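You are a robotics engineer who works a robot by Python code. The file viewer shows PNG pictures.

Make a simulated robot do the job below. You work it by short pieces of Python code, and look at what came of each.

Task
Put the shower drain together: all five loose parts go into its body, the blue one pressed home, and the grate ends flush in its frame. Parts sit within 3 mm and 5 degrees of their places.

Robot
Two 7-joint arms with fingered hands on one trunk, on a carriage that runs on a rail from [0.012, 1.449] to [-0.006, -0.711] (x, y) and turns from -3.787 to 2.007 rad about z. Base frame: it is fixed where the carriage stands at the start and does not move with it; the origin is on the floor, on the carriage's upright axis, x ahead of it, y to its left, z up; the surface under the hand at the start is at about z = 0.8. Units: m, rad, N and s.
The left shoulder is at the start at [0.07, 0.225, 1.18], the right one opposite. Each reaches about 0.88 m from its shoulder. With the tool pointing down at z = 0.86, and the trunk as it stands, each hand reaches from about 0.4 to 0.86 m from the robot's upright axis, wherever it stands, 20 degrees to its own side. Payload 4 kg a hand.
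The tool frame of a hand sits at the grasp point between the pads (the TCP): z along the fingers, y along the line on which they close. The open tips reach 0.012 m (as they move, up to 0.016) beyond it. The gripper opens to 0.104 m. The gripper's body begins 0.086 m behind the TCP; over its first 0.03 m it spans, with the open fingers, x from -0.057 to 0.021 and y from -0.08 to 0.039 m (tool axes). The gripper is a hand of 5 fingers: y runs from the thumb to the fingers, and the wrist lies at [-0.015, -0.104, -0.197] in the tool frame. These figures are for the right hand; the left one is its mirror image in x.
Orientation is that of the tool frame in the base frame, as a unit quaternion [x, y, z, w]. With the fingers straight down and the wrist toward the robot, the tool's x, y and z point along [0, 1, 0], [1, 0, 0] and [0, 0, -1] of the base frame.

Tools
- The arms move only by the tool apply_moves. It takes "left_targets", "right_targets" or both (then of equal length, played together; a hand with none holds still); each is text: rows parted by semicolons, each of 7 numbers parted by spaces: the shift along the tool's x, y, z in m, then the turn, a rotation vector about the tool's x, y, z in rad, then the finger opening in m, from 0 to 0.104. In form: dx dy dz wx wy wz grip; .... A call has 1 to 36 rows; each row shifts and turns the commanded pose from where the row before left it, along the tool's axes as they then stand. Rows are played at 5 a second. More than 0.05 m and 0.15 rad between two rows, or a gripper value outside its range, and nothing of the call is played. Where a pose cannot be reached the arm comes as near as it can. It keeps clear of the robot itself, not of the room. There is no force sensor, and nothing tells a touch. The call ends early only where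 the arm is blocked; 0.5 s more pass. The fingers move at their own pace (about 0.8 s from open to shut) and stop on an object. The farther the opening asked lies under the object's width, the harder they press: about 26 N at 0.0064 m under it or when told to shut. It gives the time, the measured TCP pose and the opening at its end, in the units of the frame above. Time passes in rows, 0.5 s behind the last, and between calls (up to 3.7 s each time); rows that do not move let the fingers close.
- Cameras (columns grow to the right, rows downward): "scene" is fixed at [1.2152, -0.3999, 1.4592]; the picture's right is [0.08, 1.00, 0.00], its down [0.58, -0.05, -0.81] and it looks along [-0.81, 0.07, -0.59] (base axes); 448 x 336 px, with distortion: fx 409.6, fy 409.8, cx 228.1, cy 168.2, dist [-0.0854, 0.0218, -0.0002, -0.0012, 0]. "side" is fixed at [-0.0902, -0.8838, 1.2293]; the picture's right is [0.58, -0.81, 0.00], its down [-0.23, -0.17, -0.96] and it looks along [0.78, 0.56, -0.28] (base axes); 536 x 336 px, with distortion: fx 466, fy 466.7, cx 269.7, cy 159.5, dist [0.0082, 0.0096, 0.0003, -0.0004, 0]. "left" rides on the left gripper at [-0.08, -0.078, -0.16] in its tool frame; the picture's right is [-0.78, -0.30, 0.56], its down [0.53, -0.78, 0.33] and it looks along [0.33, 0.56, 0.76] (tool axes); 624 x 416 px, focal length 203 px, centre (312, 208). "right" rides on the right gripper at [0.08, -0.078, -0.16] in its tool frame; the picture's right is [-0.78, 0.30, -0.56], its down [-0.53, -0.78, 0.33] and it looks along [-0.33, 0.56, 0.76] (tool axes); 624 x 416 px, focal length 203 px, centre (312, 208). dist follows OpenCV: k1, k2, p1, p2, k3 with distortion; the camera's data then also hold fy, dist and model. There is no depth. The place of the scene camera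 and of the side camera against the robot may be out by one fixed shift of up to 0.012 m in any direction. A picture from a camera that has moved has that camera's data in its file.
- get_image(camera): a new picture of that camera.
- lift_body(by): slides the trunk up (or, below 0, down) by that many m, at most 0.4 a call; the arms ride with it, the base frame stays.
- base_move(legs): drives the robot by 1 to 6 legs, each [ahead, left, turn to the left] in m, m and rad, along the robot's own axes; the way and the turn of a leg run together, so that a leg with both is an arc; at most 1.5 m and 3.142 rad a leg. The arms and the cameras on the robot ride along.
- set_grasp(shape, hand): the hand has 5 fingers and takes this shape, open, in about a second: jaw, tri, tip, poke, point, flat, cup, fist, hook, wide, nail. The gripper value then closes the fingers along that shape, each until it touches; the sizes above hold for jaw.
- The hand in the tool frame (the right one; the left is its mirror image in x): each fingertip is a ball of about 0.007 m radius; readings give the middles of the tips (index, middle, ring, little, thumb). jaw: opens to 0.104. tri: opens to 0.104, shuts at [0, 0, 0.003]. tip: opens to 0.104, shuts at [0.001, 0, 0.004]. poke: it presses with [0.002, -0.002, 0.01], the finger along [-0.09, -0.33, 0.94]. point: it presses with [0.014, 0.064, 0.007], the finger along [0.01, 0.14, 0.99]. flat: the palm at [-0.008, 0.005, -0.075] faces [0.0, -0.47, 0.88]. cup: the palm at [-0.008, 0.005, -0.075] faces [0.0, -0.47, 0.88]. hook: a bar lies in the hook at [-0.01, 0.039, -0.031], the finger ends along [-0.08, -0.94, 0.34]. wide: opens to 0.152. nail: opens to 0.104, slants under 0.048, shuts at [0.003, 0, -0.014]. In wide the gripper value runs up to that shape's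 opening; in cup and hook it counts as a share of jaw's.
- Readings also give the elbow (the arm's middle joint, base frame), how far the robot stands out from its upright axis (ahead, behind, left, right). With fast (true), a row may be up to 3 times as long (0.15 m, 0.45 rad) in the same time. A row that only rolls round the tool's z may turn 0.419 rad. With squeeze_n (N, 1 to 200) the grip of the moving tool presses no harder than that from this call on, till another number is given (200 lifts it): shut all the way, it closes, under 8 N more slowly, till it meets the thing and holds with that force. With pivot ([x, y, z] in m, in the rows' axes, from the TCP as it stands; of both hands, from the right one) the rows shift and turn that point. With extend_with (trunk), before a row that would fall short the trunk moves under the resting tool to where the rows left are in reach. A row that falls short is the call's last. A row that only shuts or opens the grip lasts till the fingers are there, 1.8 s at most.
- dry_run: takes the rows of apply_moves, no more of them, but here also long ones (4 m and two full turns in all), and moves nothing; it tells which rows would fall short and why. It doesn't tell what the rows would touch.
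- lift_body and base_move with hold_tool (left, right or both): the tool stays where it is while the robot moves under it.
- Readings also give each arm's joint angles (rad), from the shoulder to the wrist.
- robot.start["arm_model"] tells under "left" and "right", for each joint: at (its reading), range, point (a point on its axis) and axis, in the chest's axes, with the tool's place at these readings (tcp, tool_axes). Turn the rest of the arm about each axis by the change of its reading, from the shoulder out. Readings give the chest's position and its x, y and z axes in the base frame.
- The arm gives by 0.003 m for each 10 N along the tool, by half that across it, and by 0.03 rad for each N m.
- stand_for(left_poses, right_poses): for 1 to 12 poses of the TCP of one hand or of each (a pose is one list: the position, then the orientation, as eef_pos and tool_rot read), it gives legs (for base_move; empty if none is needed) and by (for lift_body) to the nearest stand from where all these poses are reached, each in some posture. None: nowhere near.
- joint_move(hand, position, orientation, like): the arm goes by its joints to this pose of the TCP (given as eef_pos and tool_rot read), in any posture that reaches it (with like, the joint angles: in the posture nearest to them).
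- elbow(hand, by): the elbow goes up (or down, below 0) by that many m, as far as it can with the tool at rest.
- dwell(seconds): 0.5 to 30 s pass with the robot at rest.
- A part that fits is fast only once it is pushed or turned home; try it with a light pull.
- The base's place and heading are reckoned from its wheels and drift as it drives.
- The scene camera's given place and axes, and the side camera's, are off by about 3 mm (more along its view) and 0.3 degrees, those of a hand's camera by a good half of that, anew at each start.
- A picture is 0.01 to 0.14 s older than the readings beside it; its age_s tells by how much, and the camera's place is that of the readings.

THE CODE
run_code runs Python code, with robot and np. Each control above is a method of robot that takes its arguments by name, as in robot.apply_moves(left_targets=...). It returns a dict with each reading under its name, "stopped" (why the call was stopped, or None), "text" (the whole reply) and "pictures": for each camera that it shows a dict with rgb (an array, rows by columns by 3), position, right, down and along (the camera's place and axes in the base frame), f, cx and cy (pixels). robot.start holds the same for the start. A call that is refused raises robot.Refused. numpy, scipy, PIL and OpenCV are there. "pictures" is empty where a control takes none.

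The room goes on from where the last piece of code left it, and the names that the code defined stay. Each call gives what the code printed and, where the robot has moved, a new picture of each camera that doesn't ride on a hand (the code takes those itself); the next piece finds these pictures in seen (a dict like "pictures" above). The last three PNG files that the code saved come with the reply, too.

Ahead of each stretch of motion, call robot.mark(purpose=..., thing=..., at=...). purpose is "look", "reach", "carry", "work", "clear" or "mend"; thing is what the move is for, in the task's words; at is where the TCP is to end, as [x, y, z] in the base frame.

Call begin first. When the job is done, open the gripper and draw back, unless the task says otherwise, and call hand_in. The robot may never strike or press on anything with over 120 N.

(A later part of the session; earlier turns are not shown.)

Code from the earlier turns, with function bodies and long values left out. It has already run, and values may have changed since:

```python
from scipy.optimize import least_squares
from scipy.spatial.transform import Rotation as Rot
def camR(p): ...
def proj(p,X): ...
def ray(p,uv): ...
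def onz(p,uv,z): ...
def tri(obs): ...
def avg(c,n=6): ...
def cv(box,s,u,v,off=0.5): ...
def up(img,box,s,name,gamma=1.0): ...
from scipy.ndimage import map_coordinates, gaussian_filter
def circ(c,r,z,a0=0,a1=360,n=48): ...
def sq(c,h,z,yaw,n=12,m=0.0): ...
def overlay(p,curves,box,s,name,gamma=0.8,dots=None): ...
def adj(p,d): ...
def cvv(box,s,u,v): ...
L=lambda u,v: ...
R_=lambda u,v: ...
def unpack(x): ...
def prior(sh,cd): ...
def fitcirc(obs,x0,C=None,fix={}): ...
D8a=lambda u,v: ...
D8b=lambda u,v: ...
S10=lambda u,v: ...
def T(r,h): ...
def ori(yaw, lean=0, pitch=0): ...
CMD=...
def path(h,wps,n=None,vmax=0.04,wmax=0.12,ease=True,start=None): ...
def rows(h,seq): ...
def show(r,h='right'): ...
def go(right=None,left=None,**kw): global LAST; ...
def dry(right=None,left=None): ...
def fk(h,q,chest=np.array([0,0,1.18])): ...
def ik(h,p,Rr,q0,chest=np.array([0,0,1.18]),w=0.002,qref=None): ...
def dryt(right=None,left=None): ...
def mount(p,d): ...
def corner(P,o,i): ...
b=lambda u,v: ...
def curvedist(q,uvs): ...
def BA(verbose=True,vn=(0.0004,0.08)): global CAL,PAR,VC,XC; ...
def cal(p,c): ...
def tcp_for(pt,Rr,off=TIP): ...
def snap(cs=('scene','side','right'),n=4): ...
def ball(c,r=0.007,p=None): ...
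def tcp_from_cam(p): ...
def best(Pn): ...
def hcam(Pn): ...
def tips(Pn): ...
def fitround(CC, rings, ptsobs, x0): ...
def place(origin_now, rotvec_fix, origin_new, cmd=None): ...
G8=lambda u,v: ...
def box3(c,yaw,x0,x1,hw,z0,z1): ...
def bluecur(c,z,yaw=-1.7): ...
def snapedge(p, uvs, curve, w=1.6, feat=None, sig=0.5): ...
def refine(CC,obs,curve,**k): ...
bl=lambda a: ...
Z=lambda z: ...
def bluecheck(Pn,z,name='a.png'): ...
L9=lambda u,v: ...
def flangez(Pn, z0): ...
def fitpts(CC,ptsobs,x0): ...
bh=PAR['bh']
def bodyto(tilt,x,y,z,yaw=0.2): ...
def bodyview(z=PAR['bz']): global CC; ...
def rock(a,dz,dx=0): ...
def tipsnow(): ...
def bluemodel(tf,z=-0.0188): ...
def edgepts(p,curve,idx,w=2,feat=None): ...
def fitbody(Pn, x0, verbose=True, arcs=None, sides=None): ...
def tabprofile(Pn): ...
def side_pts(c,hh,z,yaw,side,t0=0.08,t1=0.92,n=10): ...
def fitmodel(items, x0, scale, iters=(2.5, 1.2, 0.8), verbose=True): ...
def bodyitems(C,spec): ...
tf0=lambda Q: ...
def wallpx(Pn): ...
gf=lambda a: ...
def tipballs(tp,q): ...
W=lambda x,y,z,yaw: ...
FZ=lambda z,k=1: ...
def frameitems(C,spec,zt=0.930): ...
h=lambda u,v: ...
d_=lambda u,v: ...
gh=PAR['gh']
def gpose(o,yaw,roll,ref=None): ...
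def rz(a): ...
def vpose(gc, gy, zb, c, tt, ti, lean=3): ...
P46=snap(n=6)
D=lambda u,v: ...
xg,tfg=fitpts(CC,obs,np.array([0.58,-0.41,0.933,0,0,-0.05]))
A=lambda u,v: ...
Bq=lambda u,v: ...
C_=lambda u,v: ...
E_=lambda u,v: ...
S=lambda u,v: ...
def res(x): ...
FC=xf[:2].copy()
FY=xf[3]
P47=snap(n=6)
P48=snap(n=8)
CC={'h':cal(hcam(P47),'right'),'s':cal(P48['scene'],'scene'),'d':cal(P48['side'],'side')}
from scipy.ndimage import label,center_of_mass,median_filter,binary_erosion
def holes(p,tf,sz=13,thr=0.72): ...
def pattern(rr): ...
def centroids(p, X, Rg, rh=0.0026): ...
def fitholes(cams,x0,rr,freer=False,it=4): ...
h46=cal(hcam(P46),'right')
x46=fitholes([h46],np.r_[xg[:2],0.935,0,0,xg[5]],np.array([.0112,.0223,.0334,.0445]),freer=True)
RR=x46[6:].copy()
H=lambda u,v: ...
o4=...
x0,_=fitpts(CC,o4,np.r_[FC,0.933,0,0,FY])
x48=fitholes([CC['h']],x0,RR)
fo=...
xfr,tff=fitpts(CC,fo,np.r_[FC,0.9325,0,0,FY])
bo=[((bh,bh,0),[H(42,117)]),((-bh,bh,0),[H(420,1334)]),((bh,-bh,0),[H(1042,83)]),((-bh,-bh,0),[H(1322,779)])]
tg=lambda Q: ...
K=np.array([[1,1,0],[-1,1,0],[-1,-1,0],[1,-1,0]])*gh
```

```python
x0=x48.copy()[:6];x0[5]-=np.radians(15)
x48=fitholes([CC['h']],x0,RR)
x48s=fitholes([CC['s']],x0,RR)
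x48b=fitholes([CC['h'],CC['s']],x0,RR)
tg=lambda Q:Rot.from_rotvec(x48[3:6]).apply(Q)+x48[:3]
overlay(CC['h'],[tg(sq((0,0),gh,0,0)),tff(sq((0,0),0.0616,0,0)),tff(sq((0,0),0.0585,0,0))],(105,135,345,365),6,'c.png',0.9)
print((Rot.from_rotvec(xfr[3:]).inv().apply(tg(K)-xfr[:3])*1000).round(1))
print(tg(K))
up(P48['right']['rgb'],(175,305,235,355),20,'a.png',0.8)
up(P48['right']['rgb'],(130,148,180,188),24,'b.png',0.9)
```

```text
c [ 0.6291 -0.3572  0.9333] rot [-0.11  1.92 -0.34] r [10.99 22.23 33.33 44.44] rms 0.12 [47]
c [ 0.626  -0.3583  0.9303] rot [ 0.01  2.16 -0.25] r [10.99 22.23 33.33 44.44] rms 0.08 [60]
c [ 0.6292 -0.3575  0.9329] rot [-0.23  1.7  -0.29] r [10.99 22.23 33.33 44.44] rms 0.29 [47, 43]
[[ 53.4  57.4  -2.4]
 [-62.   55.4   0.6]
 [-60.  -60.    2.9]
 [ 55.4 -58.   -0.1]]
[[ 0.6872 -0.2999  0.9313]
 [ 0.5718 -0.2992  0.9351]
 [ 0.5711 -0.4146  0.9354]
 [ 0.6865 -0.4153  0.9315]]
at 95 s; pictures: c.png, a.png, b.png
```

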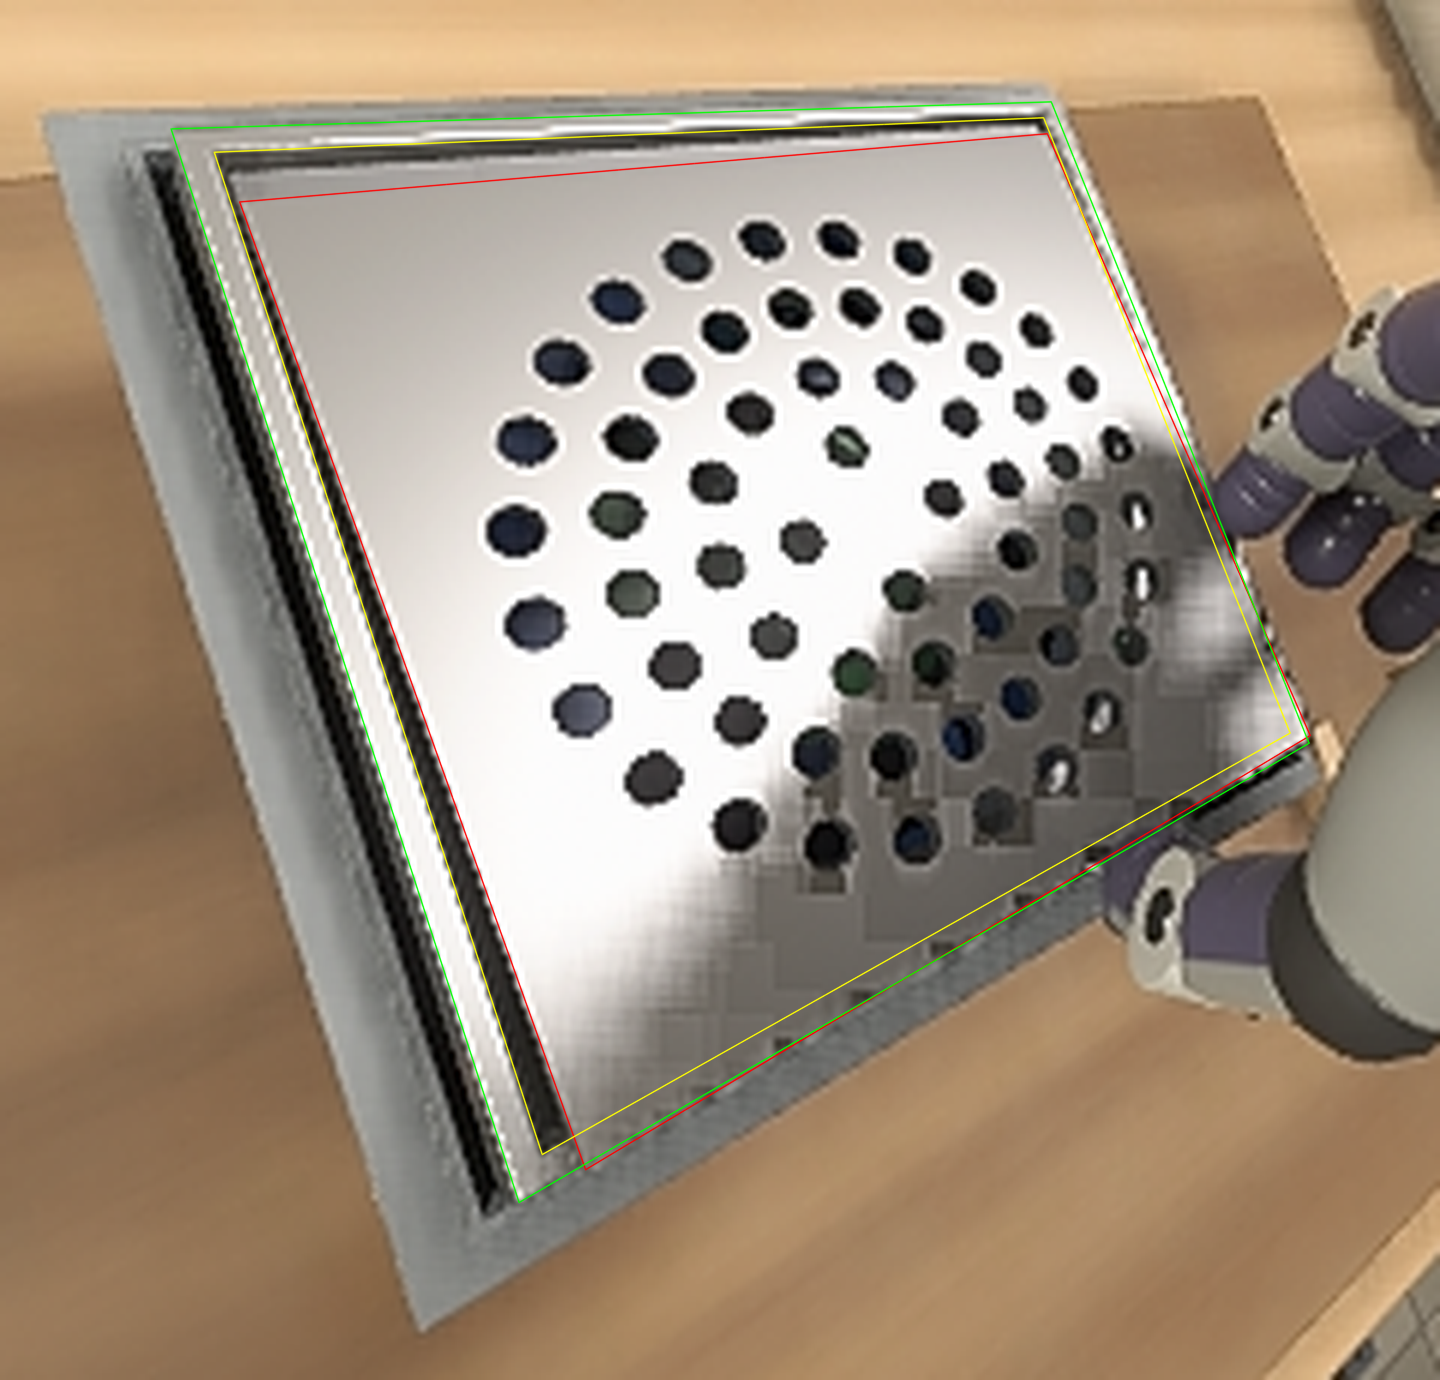

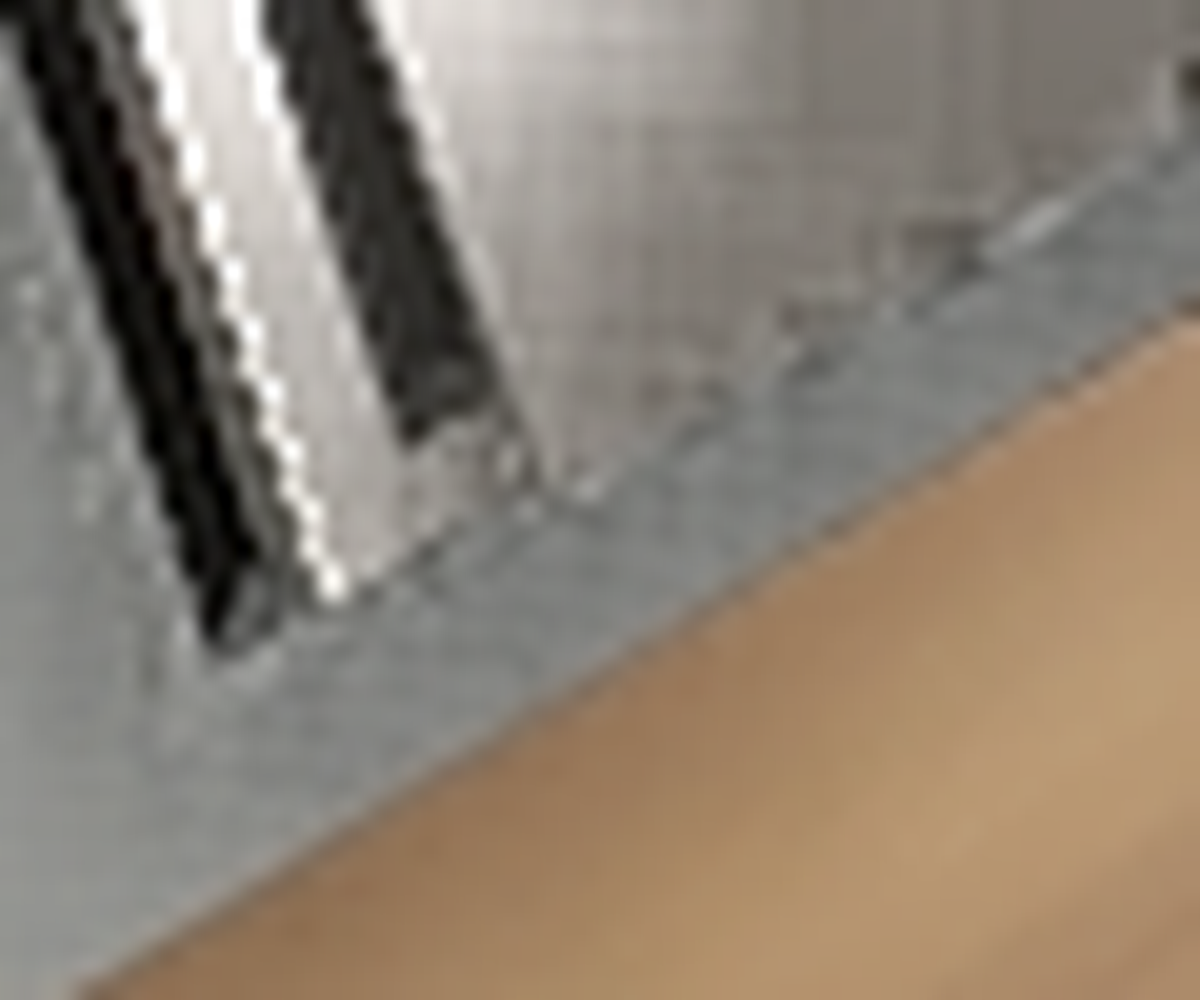

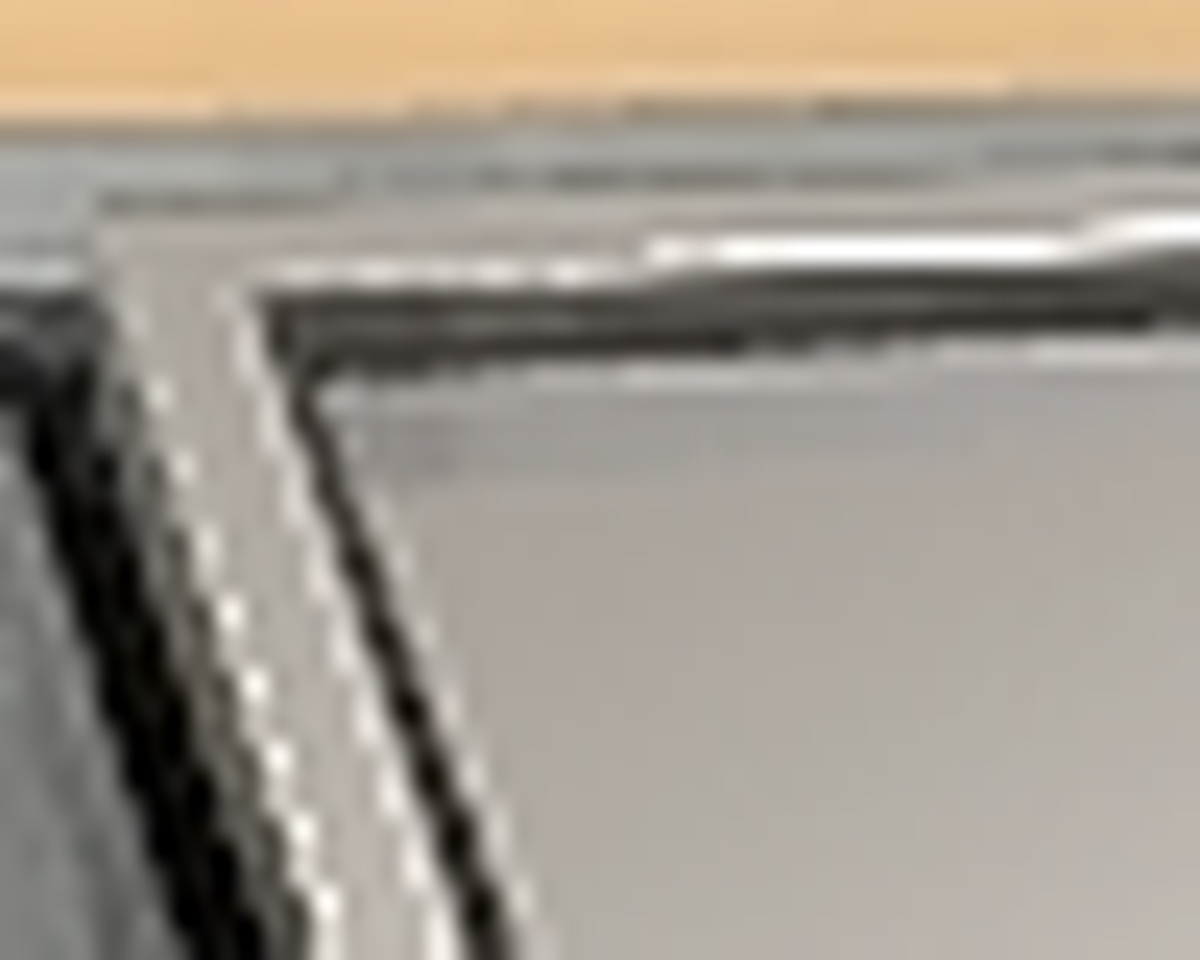

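```python
pn,Rn=place(x48[:3],np.radians([0,0,-1.0]),x48[:3]+np.array([0.0034,0.0014,0.0016]))
print(pn-CMD['right'][0])
seq=path('right',[(pn,Rn,CMD['right'][2])],n=3)
robot.mark(purpose='work',thing='grate',at=[float(v) for v in pn])
r=go(right=seq,squeeze_n=5)
P49=snap(n=8)
CC={'h':cal(hcam(P49),'right'),'s':cal(P49['scene'],'scene'),'d':cal(P49['side'],'side')}
print(tipsnow())
x49=fitholes([CC['h']],np.r_[0.6322,-0.356,0.9325,0,0.01,-0.02],RR)
x49s=fitholes([CC['s']],np.r_[0.6322,-0.356,0.9325,0,0.01,-0.02],RR)
up(P49['scene']['rgb'],(175,175,280,260),12,'a.png',0.8)
up(P49['side']['rgb'],(210,155,320,210),12,'b.png',0.7)
up(P49['right']['rgb'],(105,135,345,365),6,'c.png',0.9)
```

```text
[0.0027 0.0021 0.0016]
t 95.6 stopped None right [ 0.592  -0.3944  0.9445] meas-cmd mm [0.5 0.9 0.6] rot deg [0.01 0.09 0.29] grip 0.0592
 tips [[0.0061, 0.0371, 0.004], [-0.0108, 0.037, 0.004], [-0.0272, 0.0325, 0.001], [-0.0433, 0.0395, -0.0116], [0.0005, -0.0364, 0.004]] elbow [0.2626, -0.4693, 1.0354] chest [0.0003, 0.0, 1.1802] q [0.857, 0.836, -0.67, 1.719, 0.452, -1.838, 1.241]
[[ 0.623 -0.425  0.939]
 [ 0.609 -0.434  0.94 ]
 [ 0.596 -0.443  0.944]
 [ 0.587 -0.457  0.959]
 [ 0.565 -0.361  0.938]]
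c [ 0.6313 -0.3553  0.9334] rot [-0.04  1.84 -0.31] r [10.99 22.23 33.33 44.44] rms 0.08 [44]
c [ 0.6283 -0.3569  0.9303] rot [ 0.01  2.11 -0.17] r [10.99 22.23 33.33 44.44] rms 0.08 [60]
at 96 s; pictures: scene, side, a.png, b.png, c.png
```

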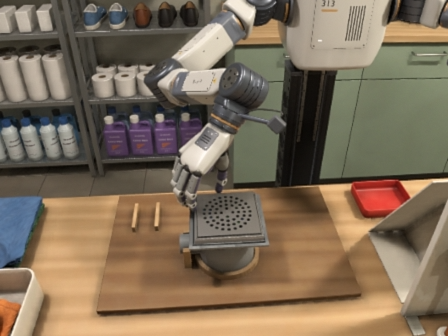

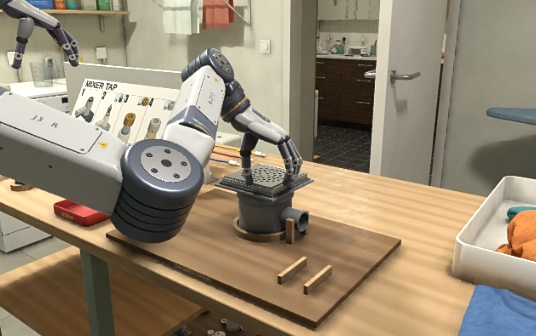

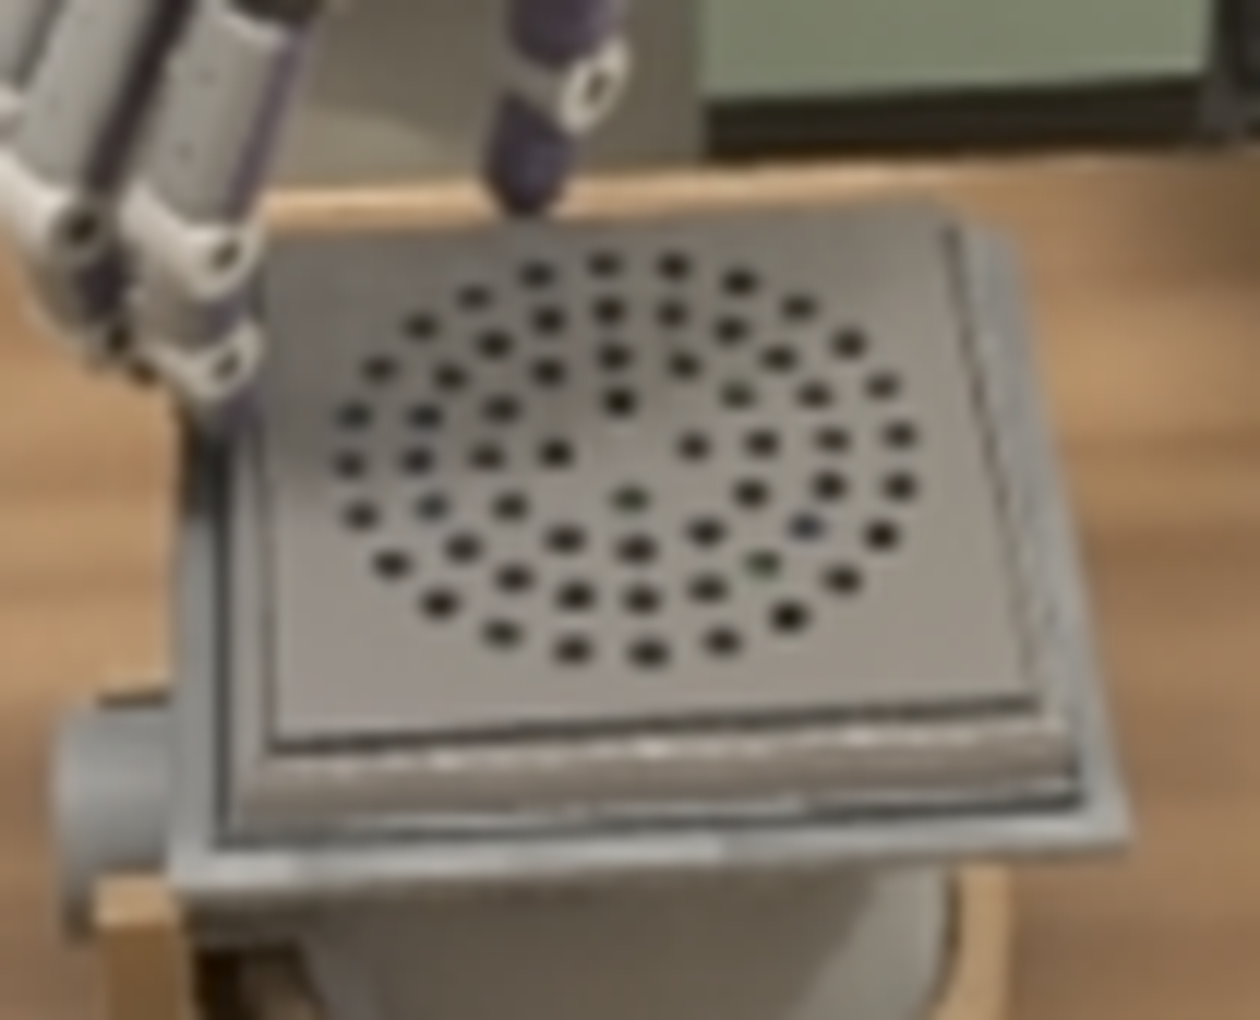

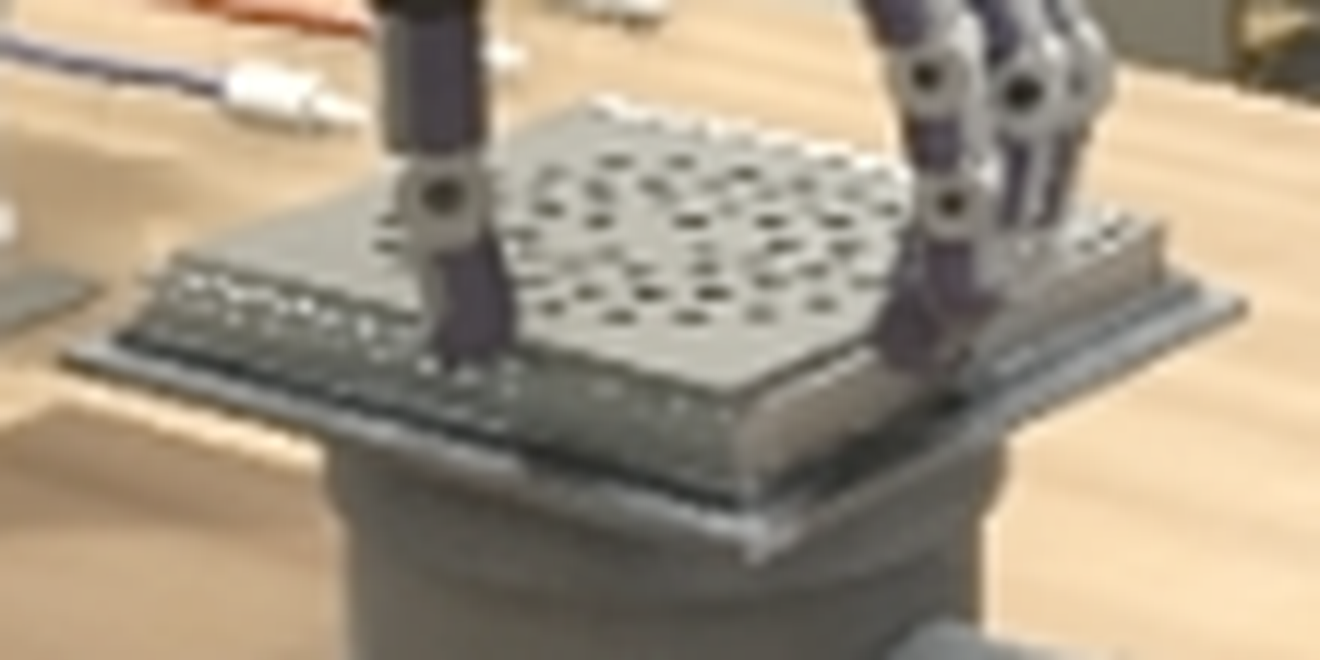

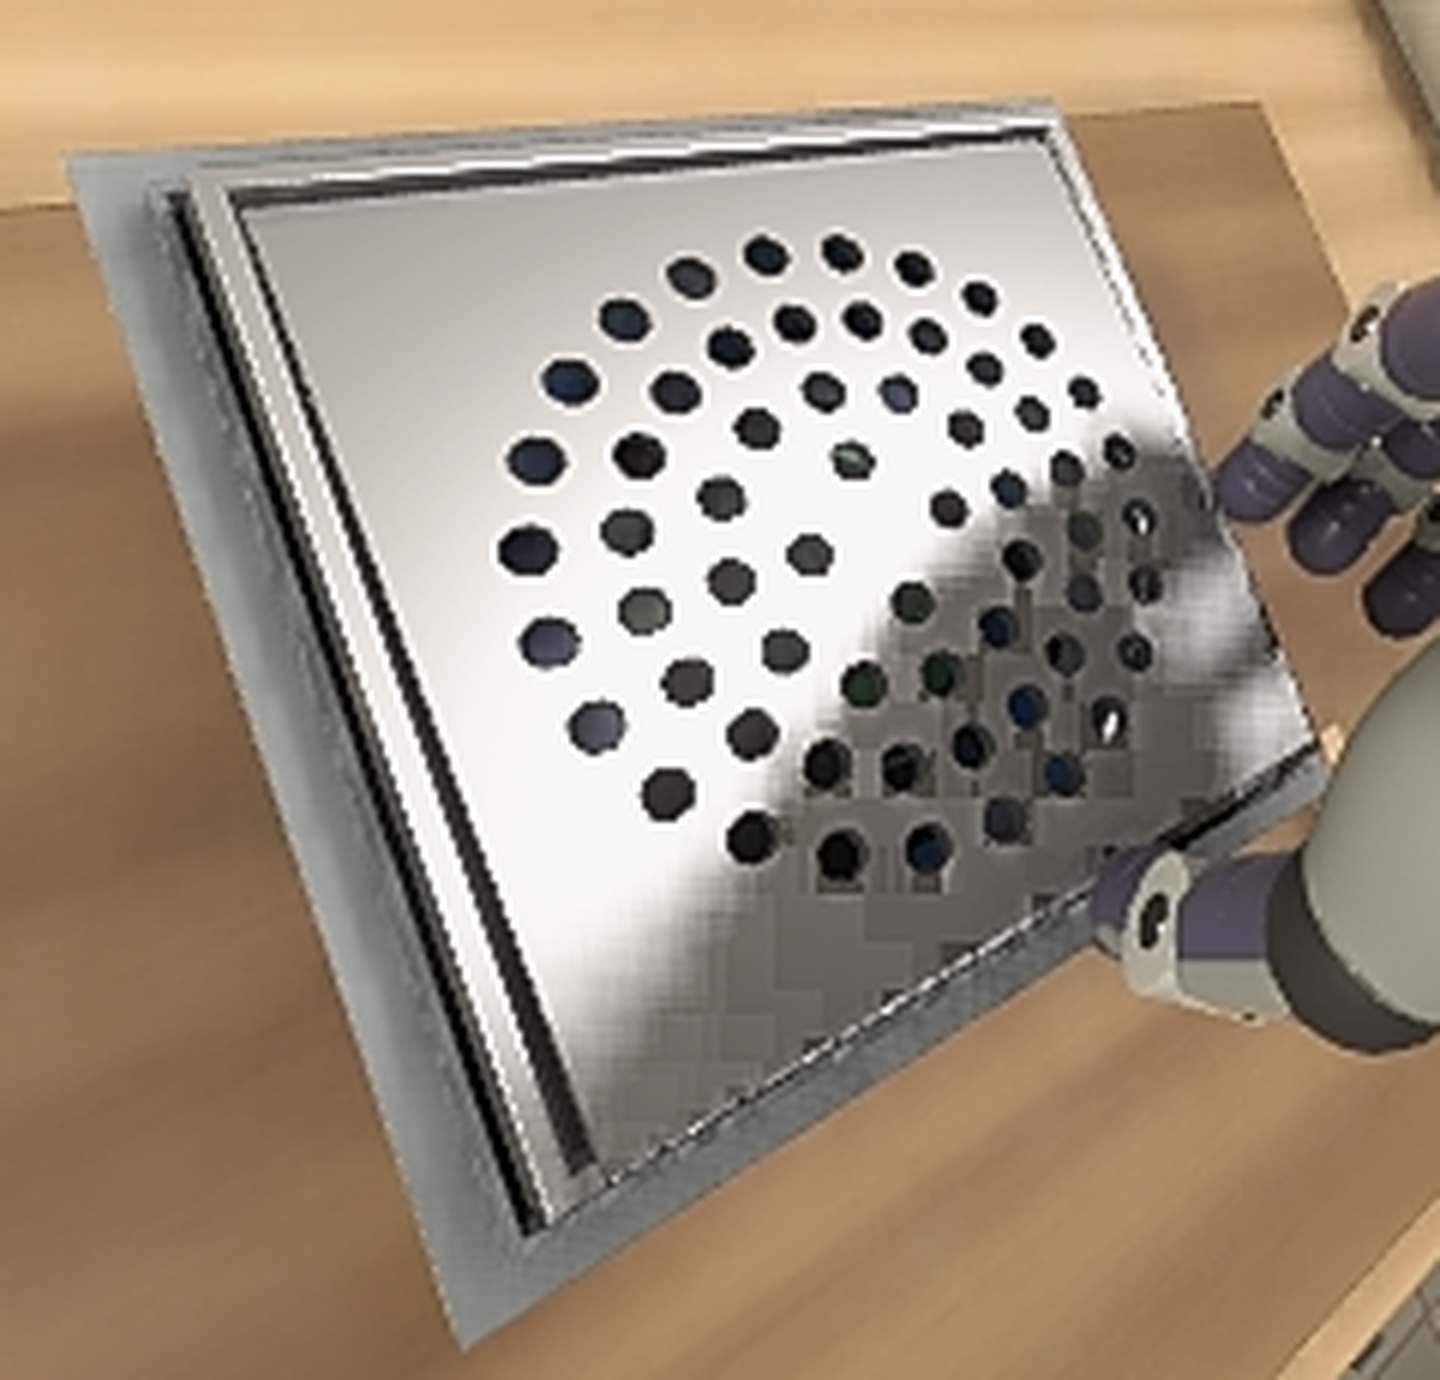

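```python
P50=snap(n=8);print(tipsnow())
CC={'h':cal(hcam(P50),'right'),'s':cal(P50['scene'],'scene'),'d':cal(P50['side'],'side')}
x50=fitholes([CC['h']],x49[:6],RR)
x50s=fitholes([CC['s']],x49s[:6],RR)
up(P50['right']['rgb'],(180,305,240,355),20,'a.png',0.8)
up(P50['right']['rgb'],(130,152,180,192),24,'b.png',0.9)
up(P50['right']['rgb'],(105,135,345,365),6,'c.png',0.9)
```

```text
[[ 0.623 -0.425  0.939]
 [ 0.609 -0.434  0.94 ]
 [ 0.596 -0.443  0.944]
 [ 0.587 -0.457  0.959]
 [ 0.565 -0.361  0.938]]
c [ 0.6313 -0.3553  0.9334] rot [-0.04  1.84 -0.31] r [10.99 22.23 33.33 44.44] rms 0.08 [44]
c [ 0.6283 -0.3569  0.9303] rot [ 0.02  2.11 -0.17] r [10.99 22.23 33.33 44.44] rms 0.08 [60]
at 96 s; pictures: scene, side, a.png, b.png, c.png
```

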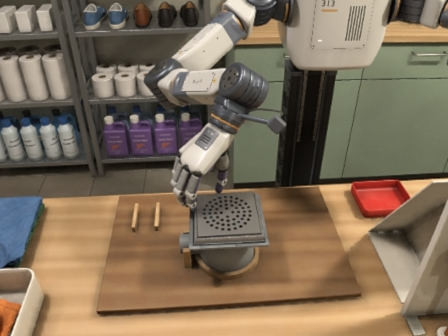

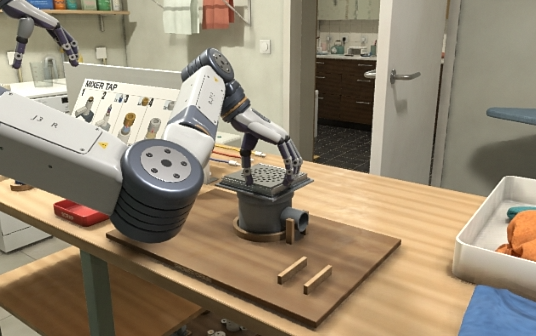

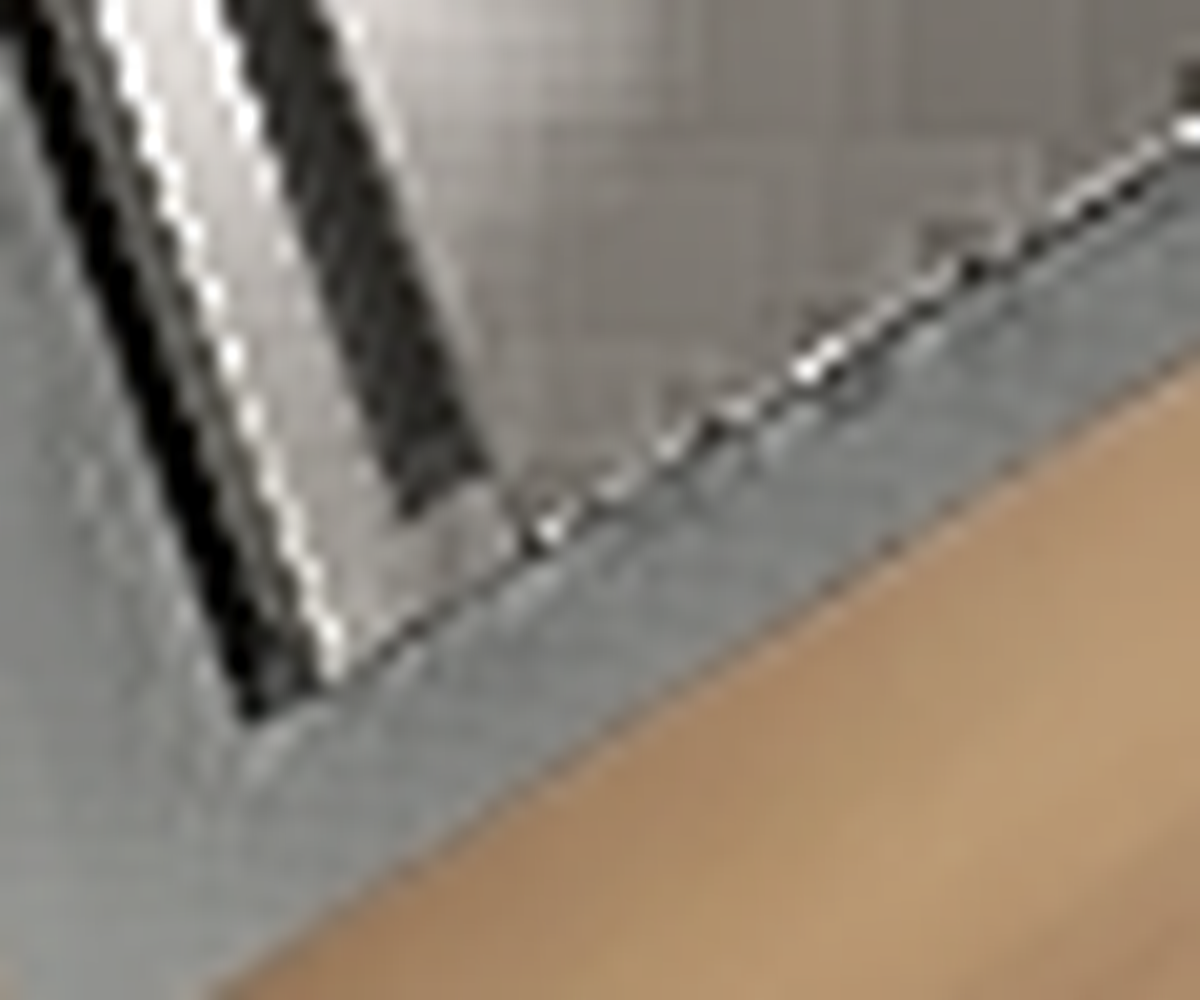

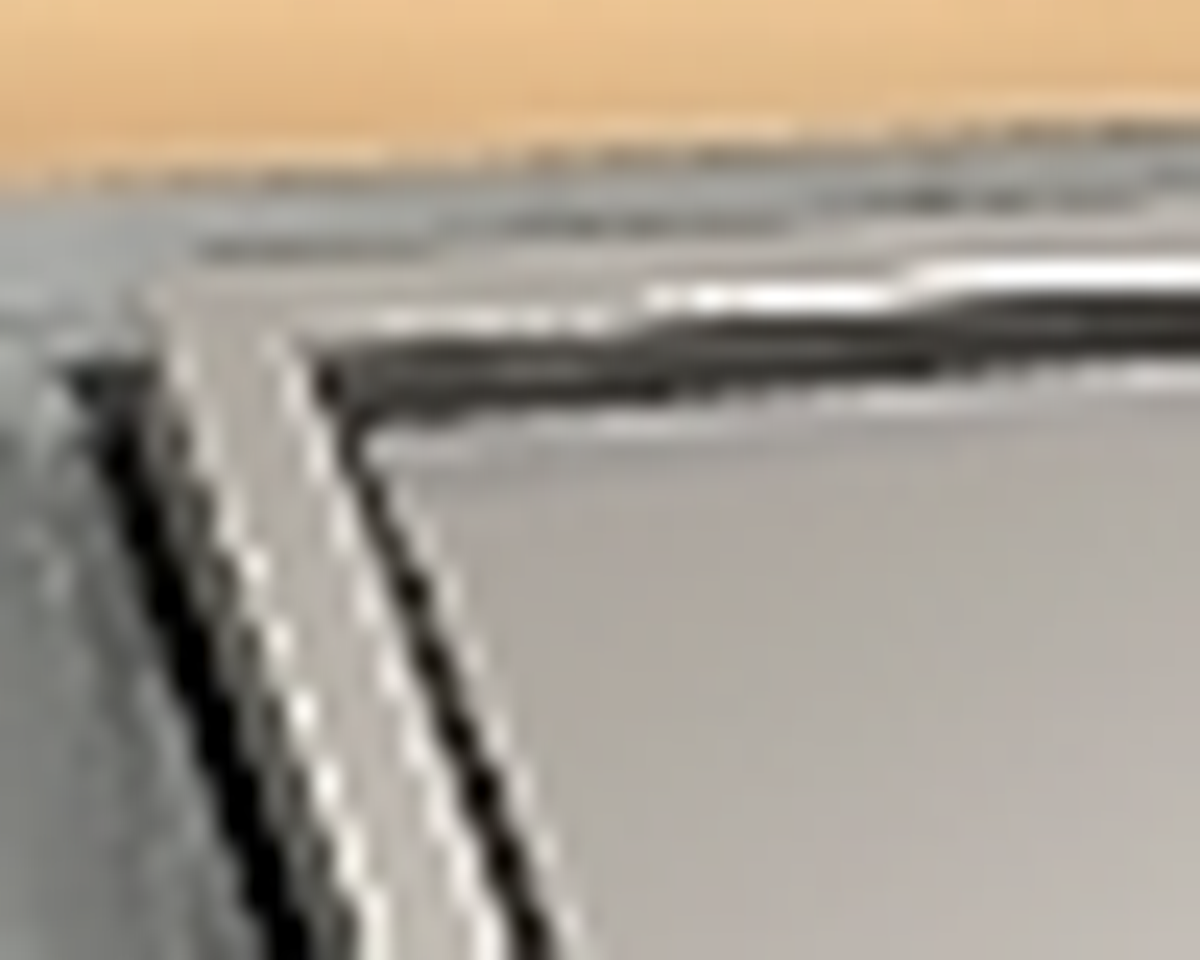

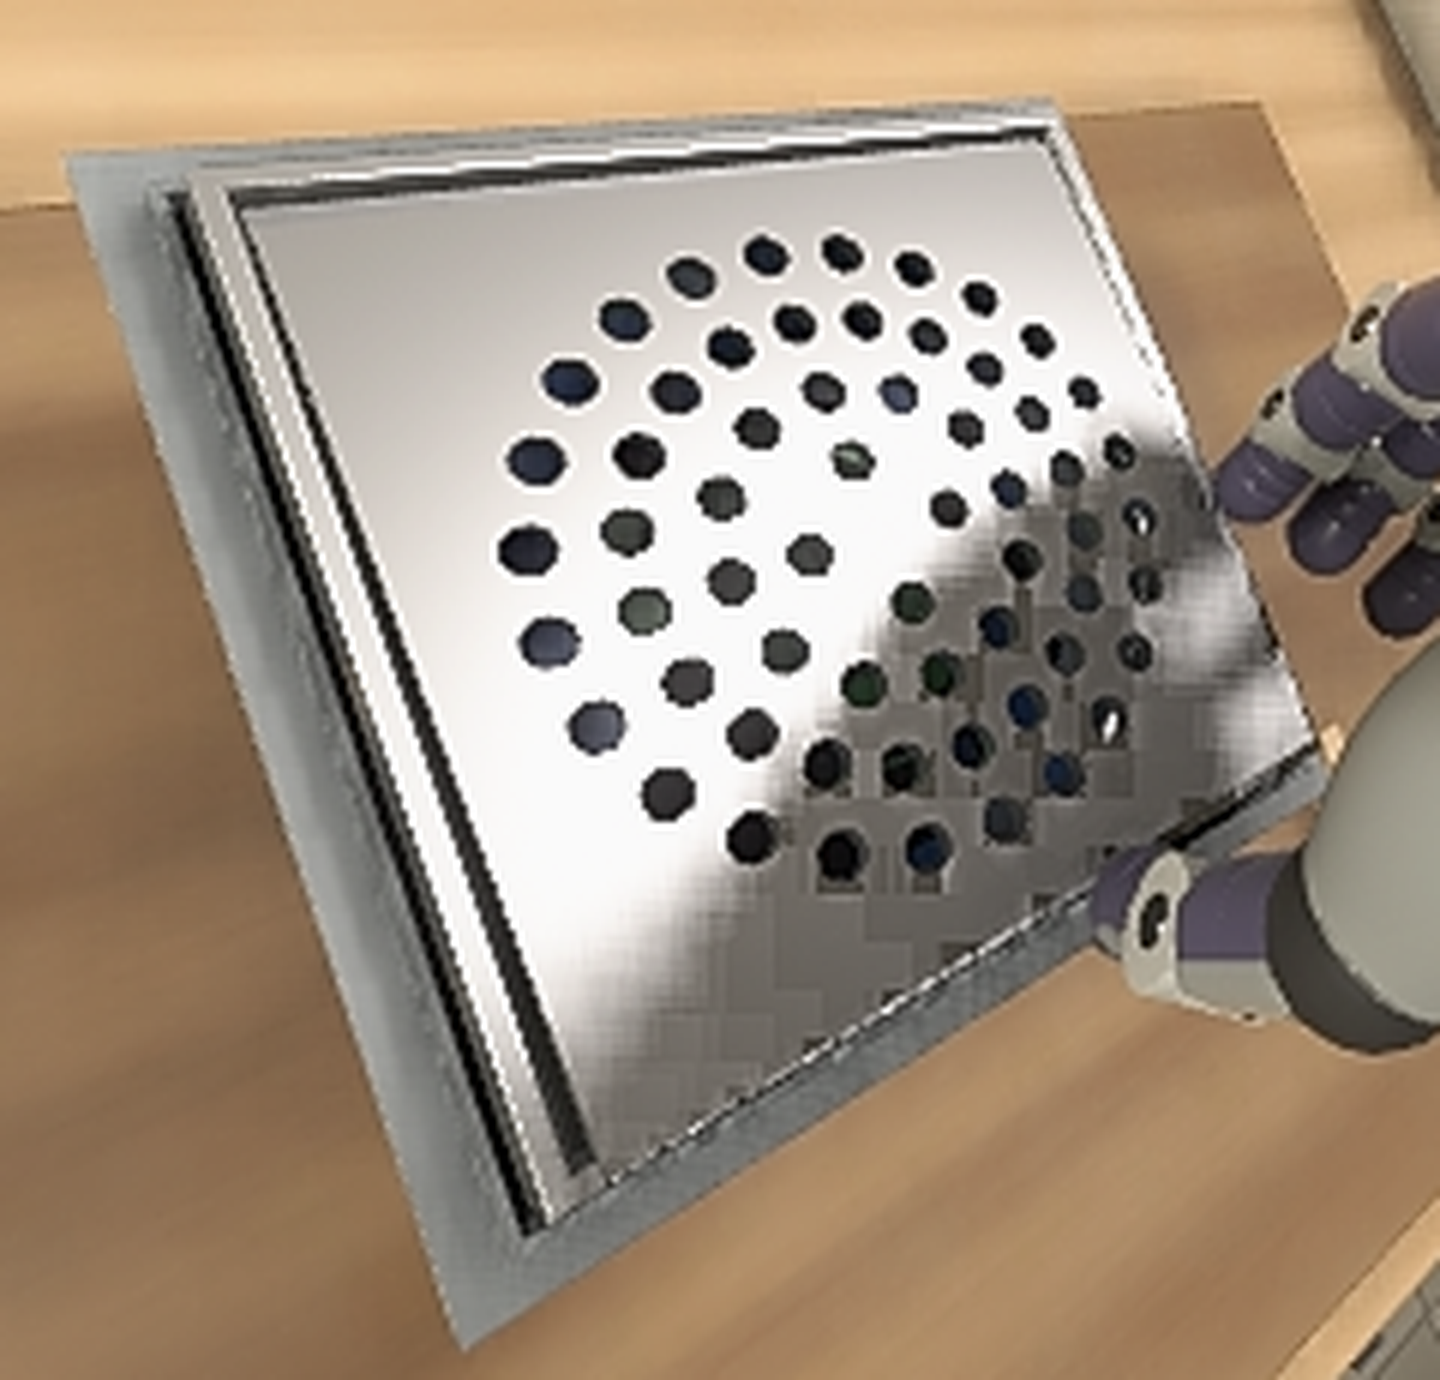

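```python
gi=robot.get_image(camera='right');print([k for k in gi]);print(gi['text'][:900])
tp=tips(P50);print(tp)
H=lambda u,v:('h',cvv((105,135),6,u,v));A=lambda u,v:('h',cvv((180,305),20,u,v));Bq=lambda u,v:('h',cvv((130,152),24,u,v))
fo=[((0.0616,0.0616,0),[Bq(140,275)]),((0.0585,0.0585,0),[Bq(298,345)]),((-0.0616,0.0616,0),[A(335,688)]),((-0.0585,0.0585,0),[A(405,524)]),((0.0616,-0.0616,0),[H(1061,118)]),((0.0585,-0.0585,0),[H(1050,127)])]
def fitflat(ob,x0,tilt):
    tf=lambda x,Q:(Rot.from_rotvec(tilt)*Rot.from_euler('z',x[3])).apply(Q)+x[:3]
    s=least_squares(lambda x:np.concatenate([proj(CC[v],tf(x,np.array([Q])))[0]-uv for Q,l in ob for v,uv in l]),x0,x_scale=[.001]*3+[.02])
    print(s.x[:3],np.degrees(s.x[3]),np.sqrt(np.mean(s.fun**2)));return s.x,Rot.from_rotvec(tilt)*Rot.from_euler('z',s.x[3])
xf2,Rf2=fitflat(fo,[0.633,-0.355,0.932,-0.02],np.radians([-0.05,0.38,0]))
tg=lambda Q:Rot.from_rotvec(x50[3:6]).apply(Q)+x50[:3]
loc=lambda X:(Rf2.inv().apply(X-xf2[:3])*1000).round(1)
print('grate corners',loc(tg(K)));print('tips',loc(tp))
overlay(CC['h'],[tg(sq((0,0),gh,0,0))]+tipballs(tp,CC['h'])[:5],(255,180,365,320),10,'c.png',0.8)
overlay(CC['d'],tipballs(tp[[0,4]],CC['d']),(230,160,310,205),16,'b.png',0.6)
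```

```text
['stopped', 'text', 'taken', 'pictures']
taken
[[ 0.6201 -0.4198  0.9404]
 [ 0.607  -0.4304  0.9412]
 [ 0.5915 -0.4371  0.945 ]
 [ 0.5839 -0.4521  0.9585]
 [ 0.5693 -0.3664  0.9397]]
[ 0.6333 -0.3541  0.934 ] -1.2953433598867088 0.4138028212309519
grate corners [[ 54.8  57.5  -2.1]
 [-60.6  55.5   0.9]
 [-58.6 -59.9   0.9]
 [ 56.8 -57.9  -2.1]]
tips [[-11.7 -66.    6.3]
 [-24.6 -76.8   7.1]
 [-39.9 -83.9  10.7]
 [-47.3 -99.2  24.2]
 [-63.7 -13.7   5.3]]
at 96 s; pictures: c.png, b.png
```

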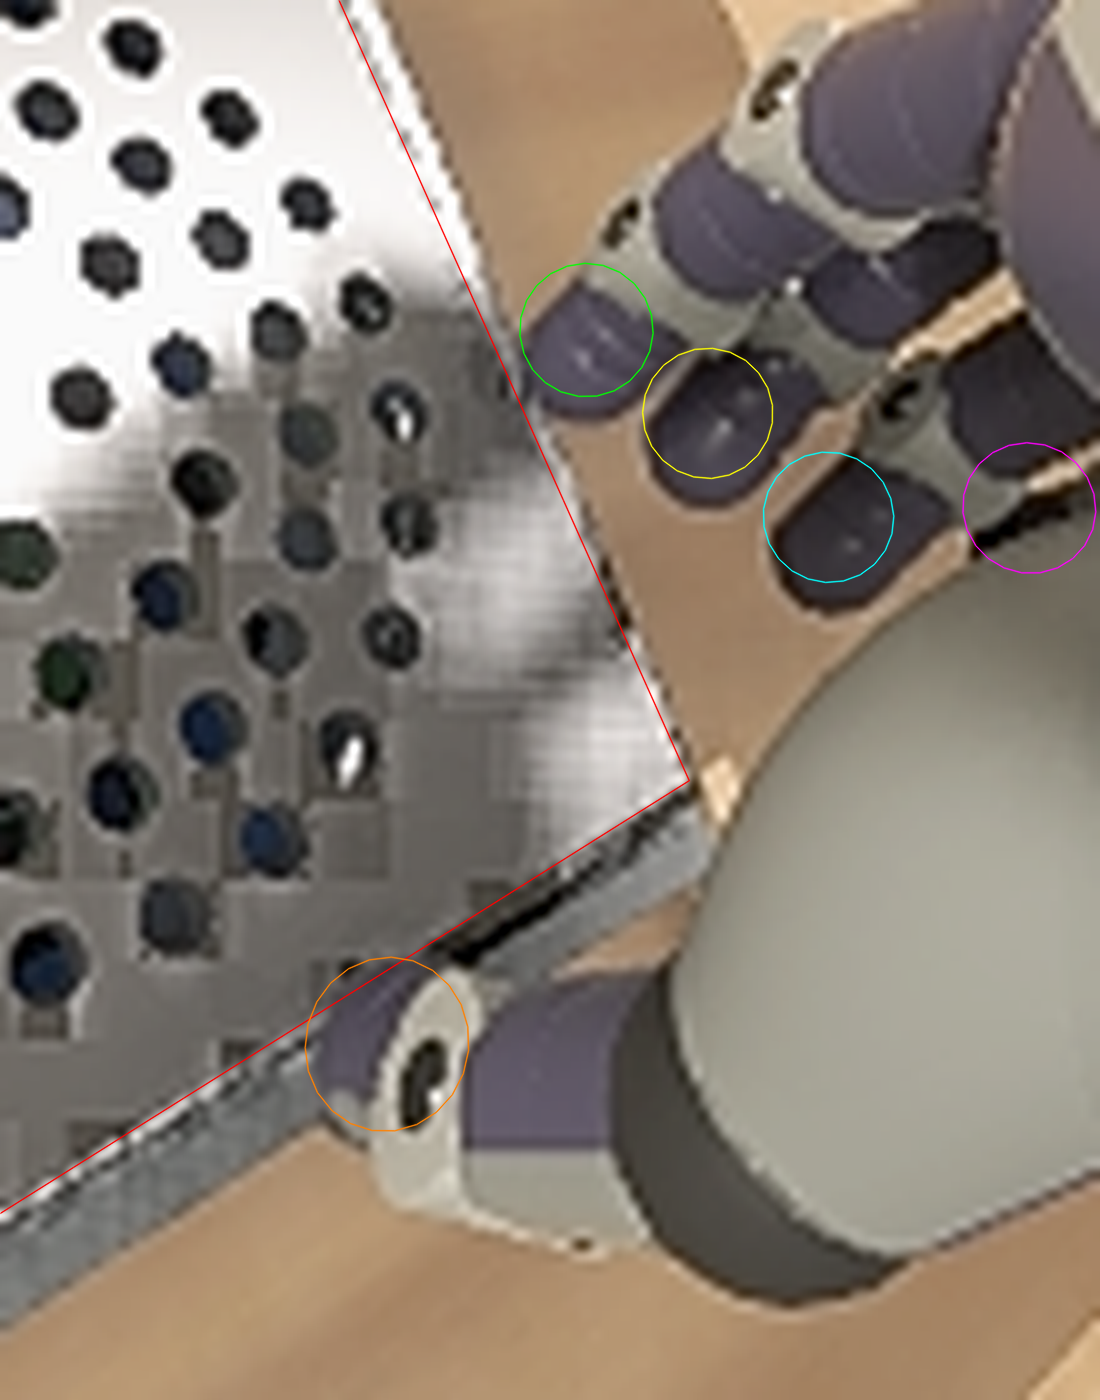

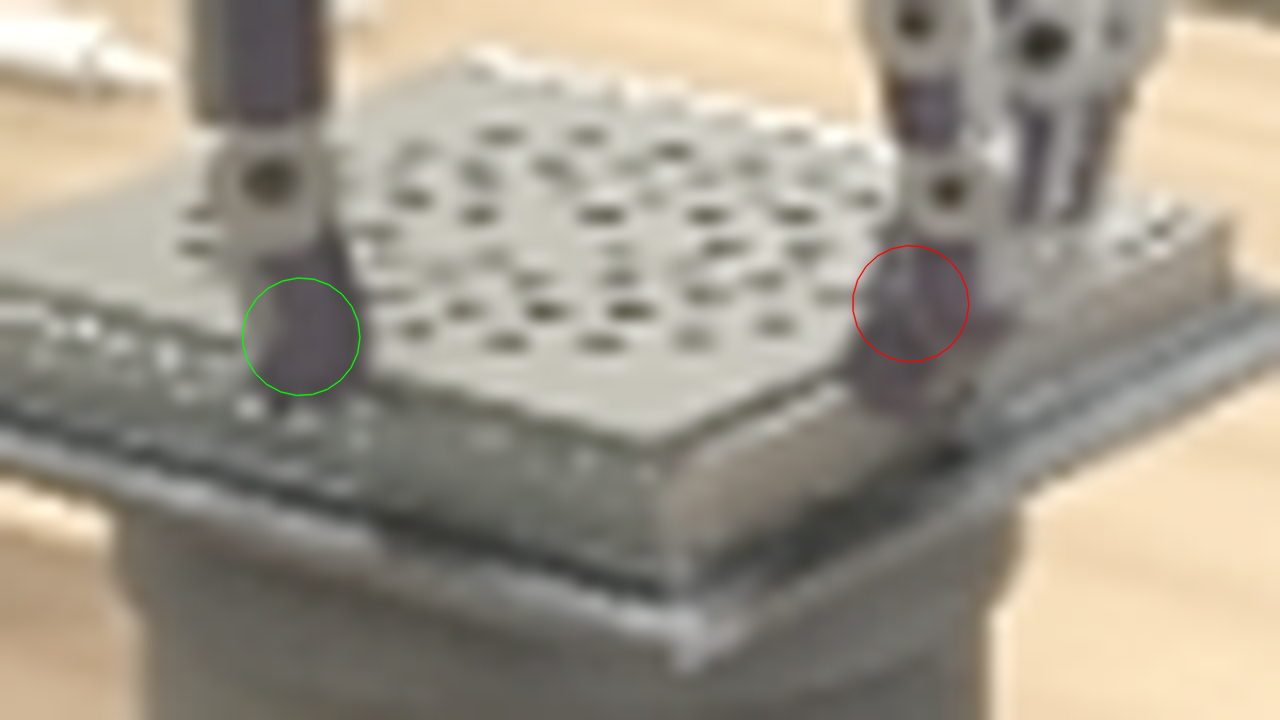

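```python
LAST=robot.dwell(seconds=0.6);show(LAST,'right')
P51=snap(n=8);print(tipsnow())
CC={'h':cal(hcam(P51),'right'),'s':cal(P51['scene'],'scene'),'d':cal(P51['side'],'side')}
x51=fitholes([CC['h']],x50[:6],RR)
tp=tips(P51)
tg=lambda Q:Rot.from_rotvec(x51[3:6]).apply(Q)+x51[:3]
print('grate corners',loc(tg(K)));print('tips',loc(tp))
overlay(CC['h'],[tg(sq((0,0),gh,0,0))]+tipballs(tp,CC['h'])[:5],(105,135,365,365),5,'c.png',0.8)
overlay(CC['d'],tipballs(tp[[0,4]],CC['d']),(230,160,310,205),16,'b.png',0.6)
```

```text
t 96.3 stopped None right [ 0.5921 -0.3945  0.9443] meas-cmd mm [0.6 0.8 0.4] rot deg [0.01 0.09 0.29] grip 0.076
 tips [[0.0063, 0.0459, 0.0035], [-0.0104, 0.0464, 0.0041], [-0.0273, 0.0462, -0.0006], [-0.0421, 0.0441, -0.0126], [-0.0006, -0.0466, 0.0026]] elbow [0.2601, -0.468, 1.0377] chest [0.0006, 0.0002, 1.1802] q [0.855, 0.836, -0.67, 1.719, 0.45, -1.838, 1.241]
[[ 0.625 -0.427  0.939]
 [ 0.612 -0.438  0.94 ]
 [ 0.6   -0.448  0.945]
 [ 0.587 -0.455  0.959]
 [ 0.562 -0.359  0.939]]
c [ 0.6312 -0.356   0.9334] rot [ 0.06  2.   -0.39] r [10.99 22.23 33.33 44.44] rms 0.09 [46]
grate corners [[ 54.8  56.7  -2.1]
 [-60.6  54.9   1.2]
 [-58.8 -60.6   1. ]
 [ 56.6 -58.7  -2.3]]
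tips [[  -5.7  -73.2    6.7]
 [ -18.1  -84.4    6.9]
 [ -31.   -95.    12.3]
 [ -43.3 -102.5   25. ]
 [ -70.9   -7.2    6.3]]
at 96 s; pictures: scene, side, c.png, b.png
```

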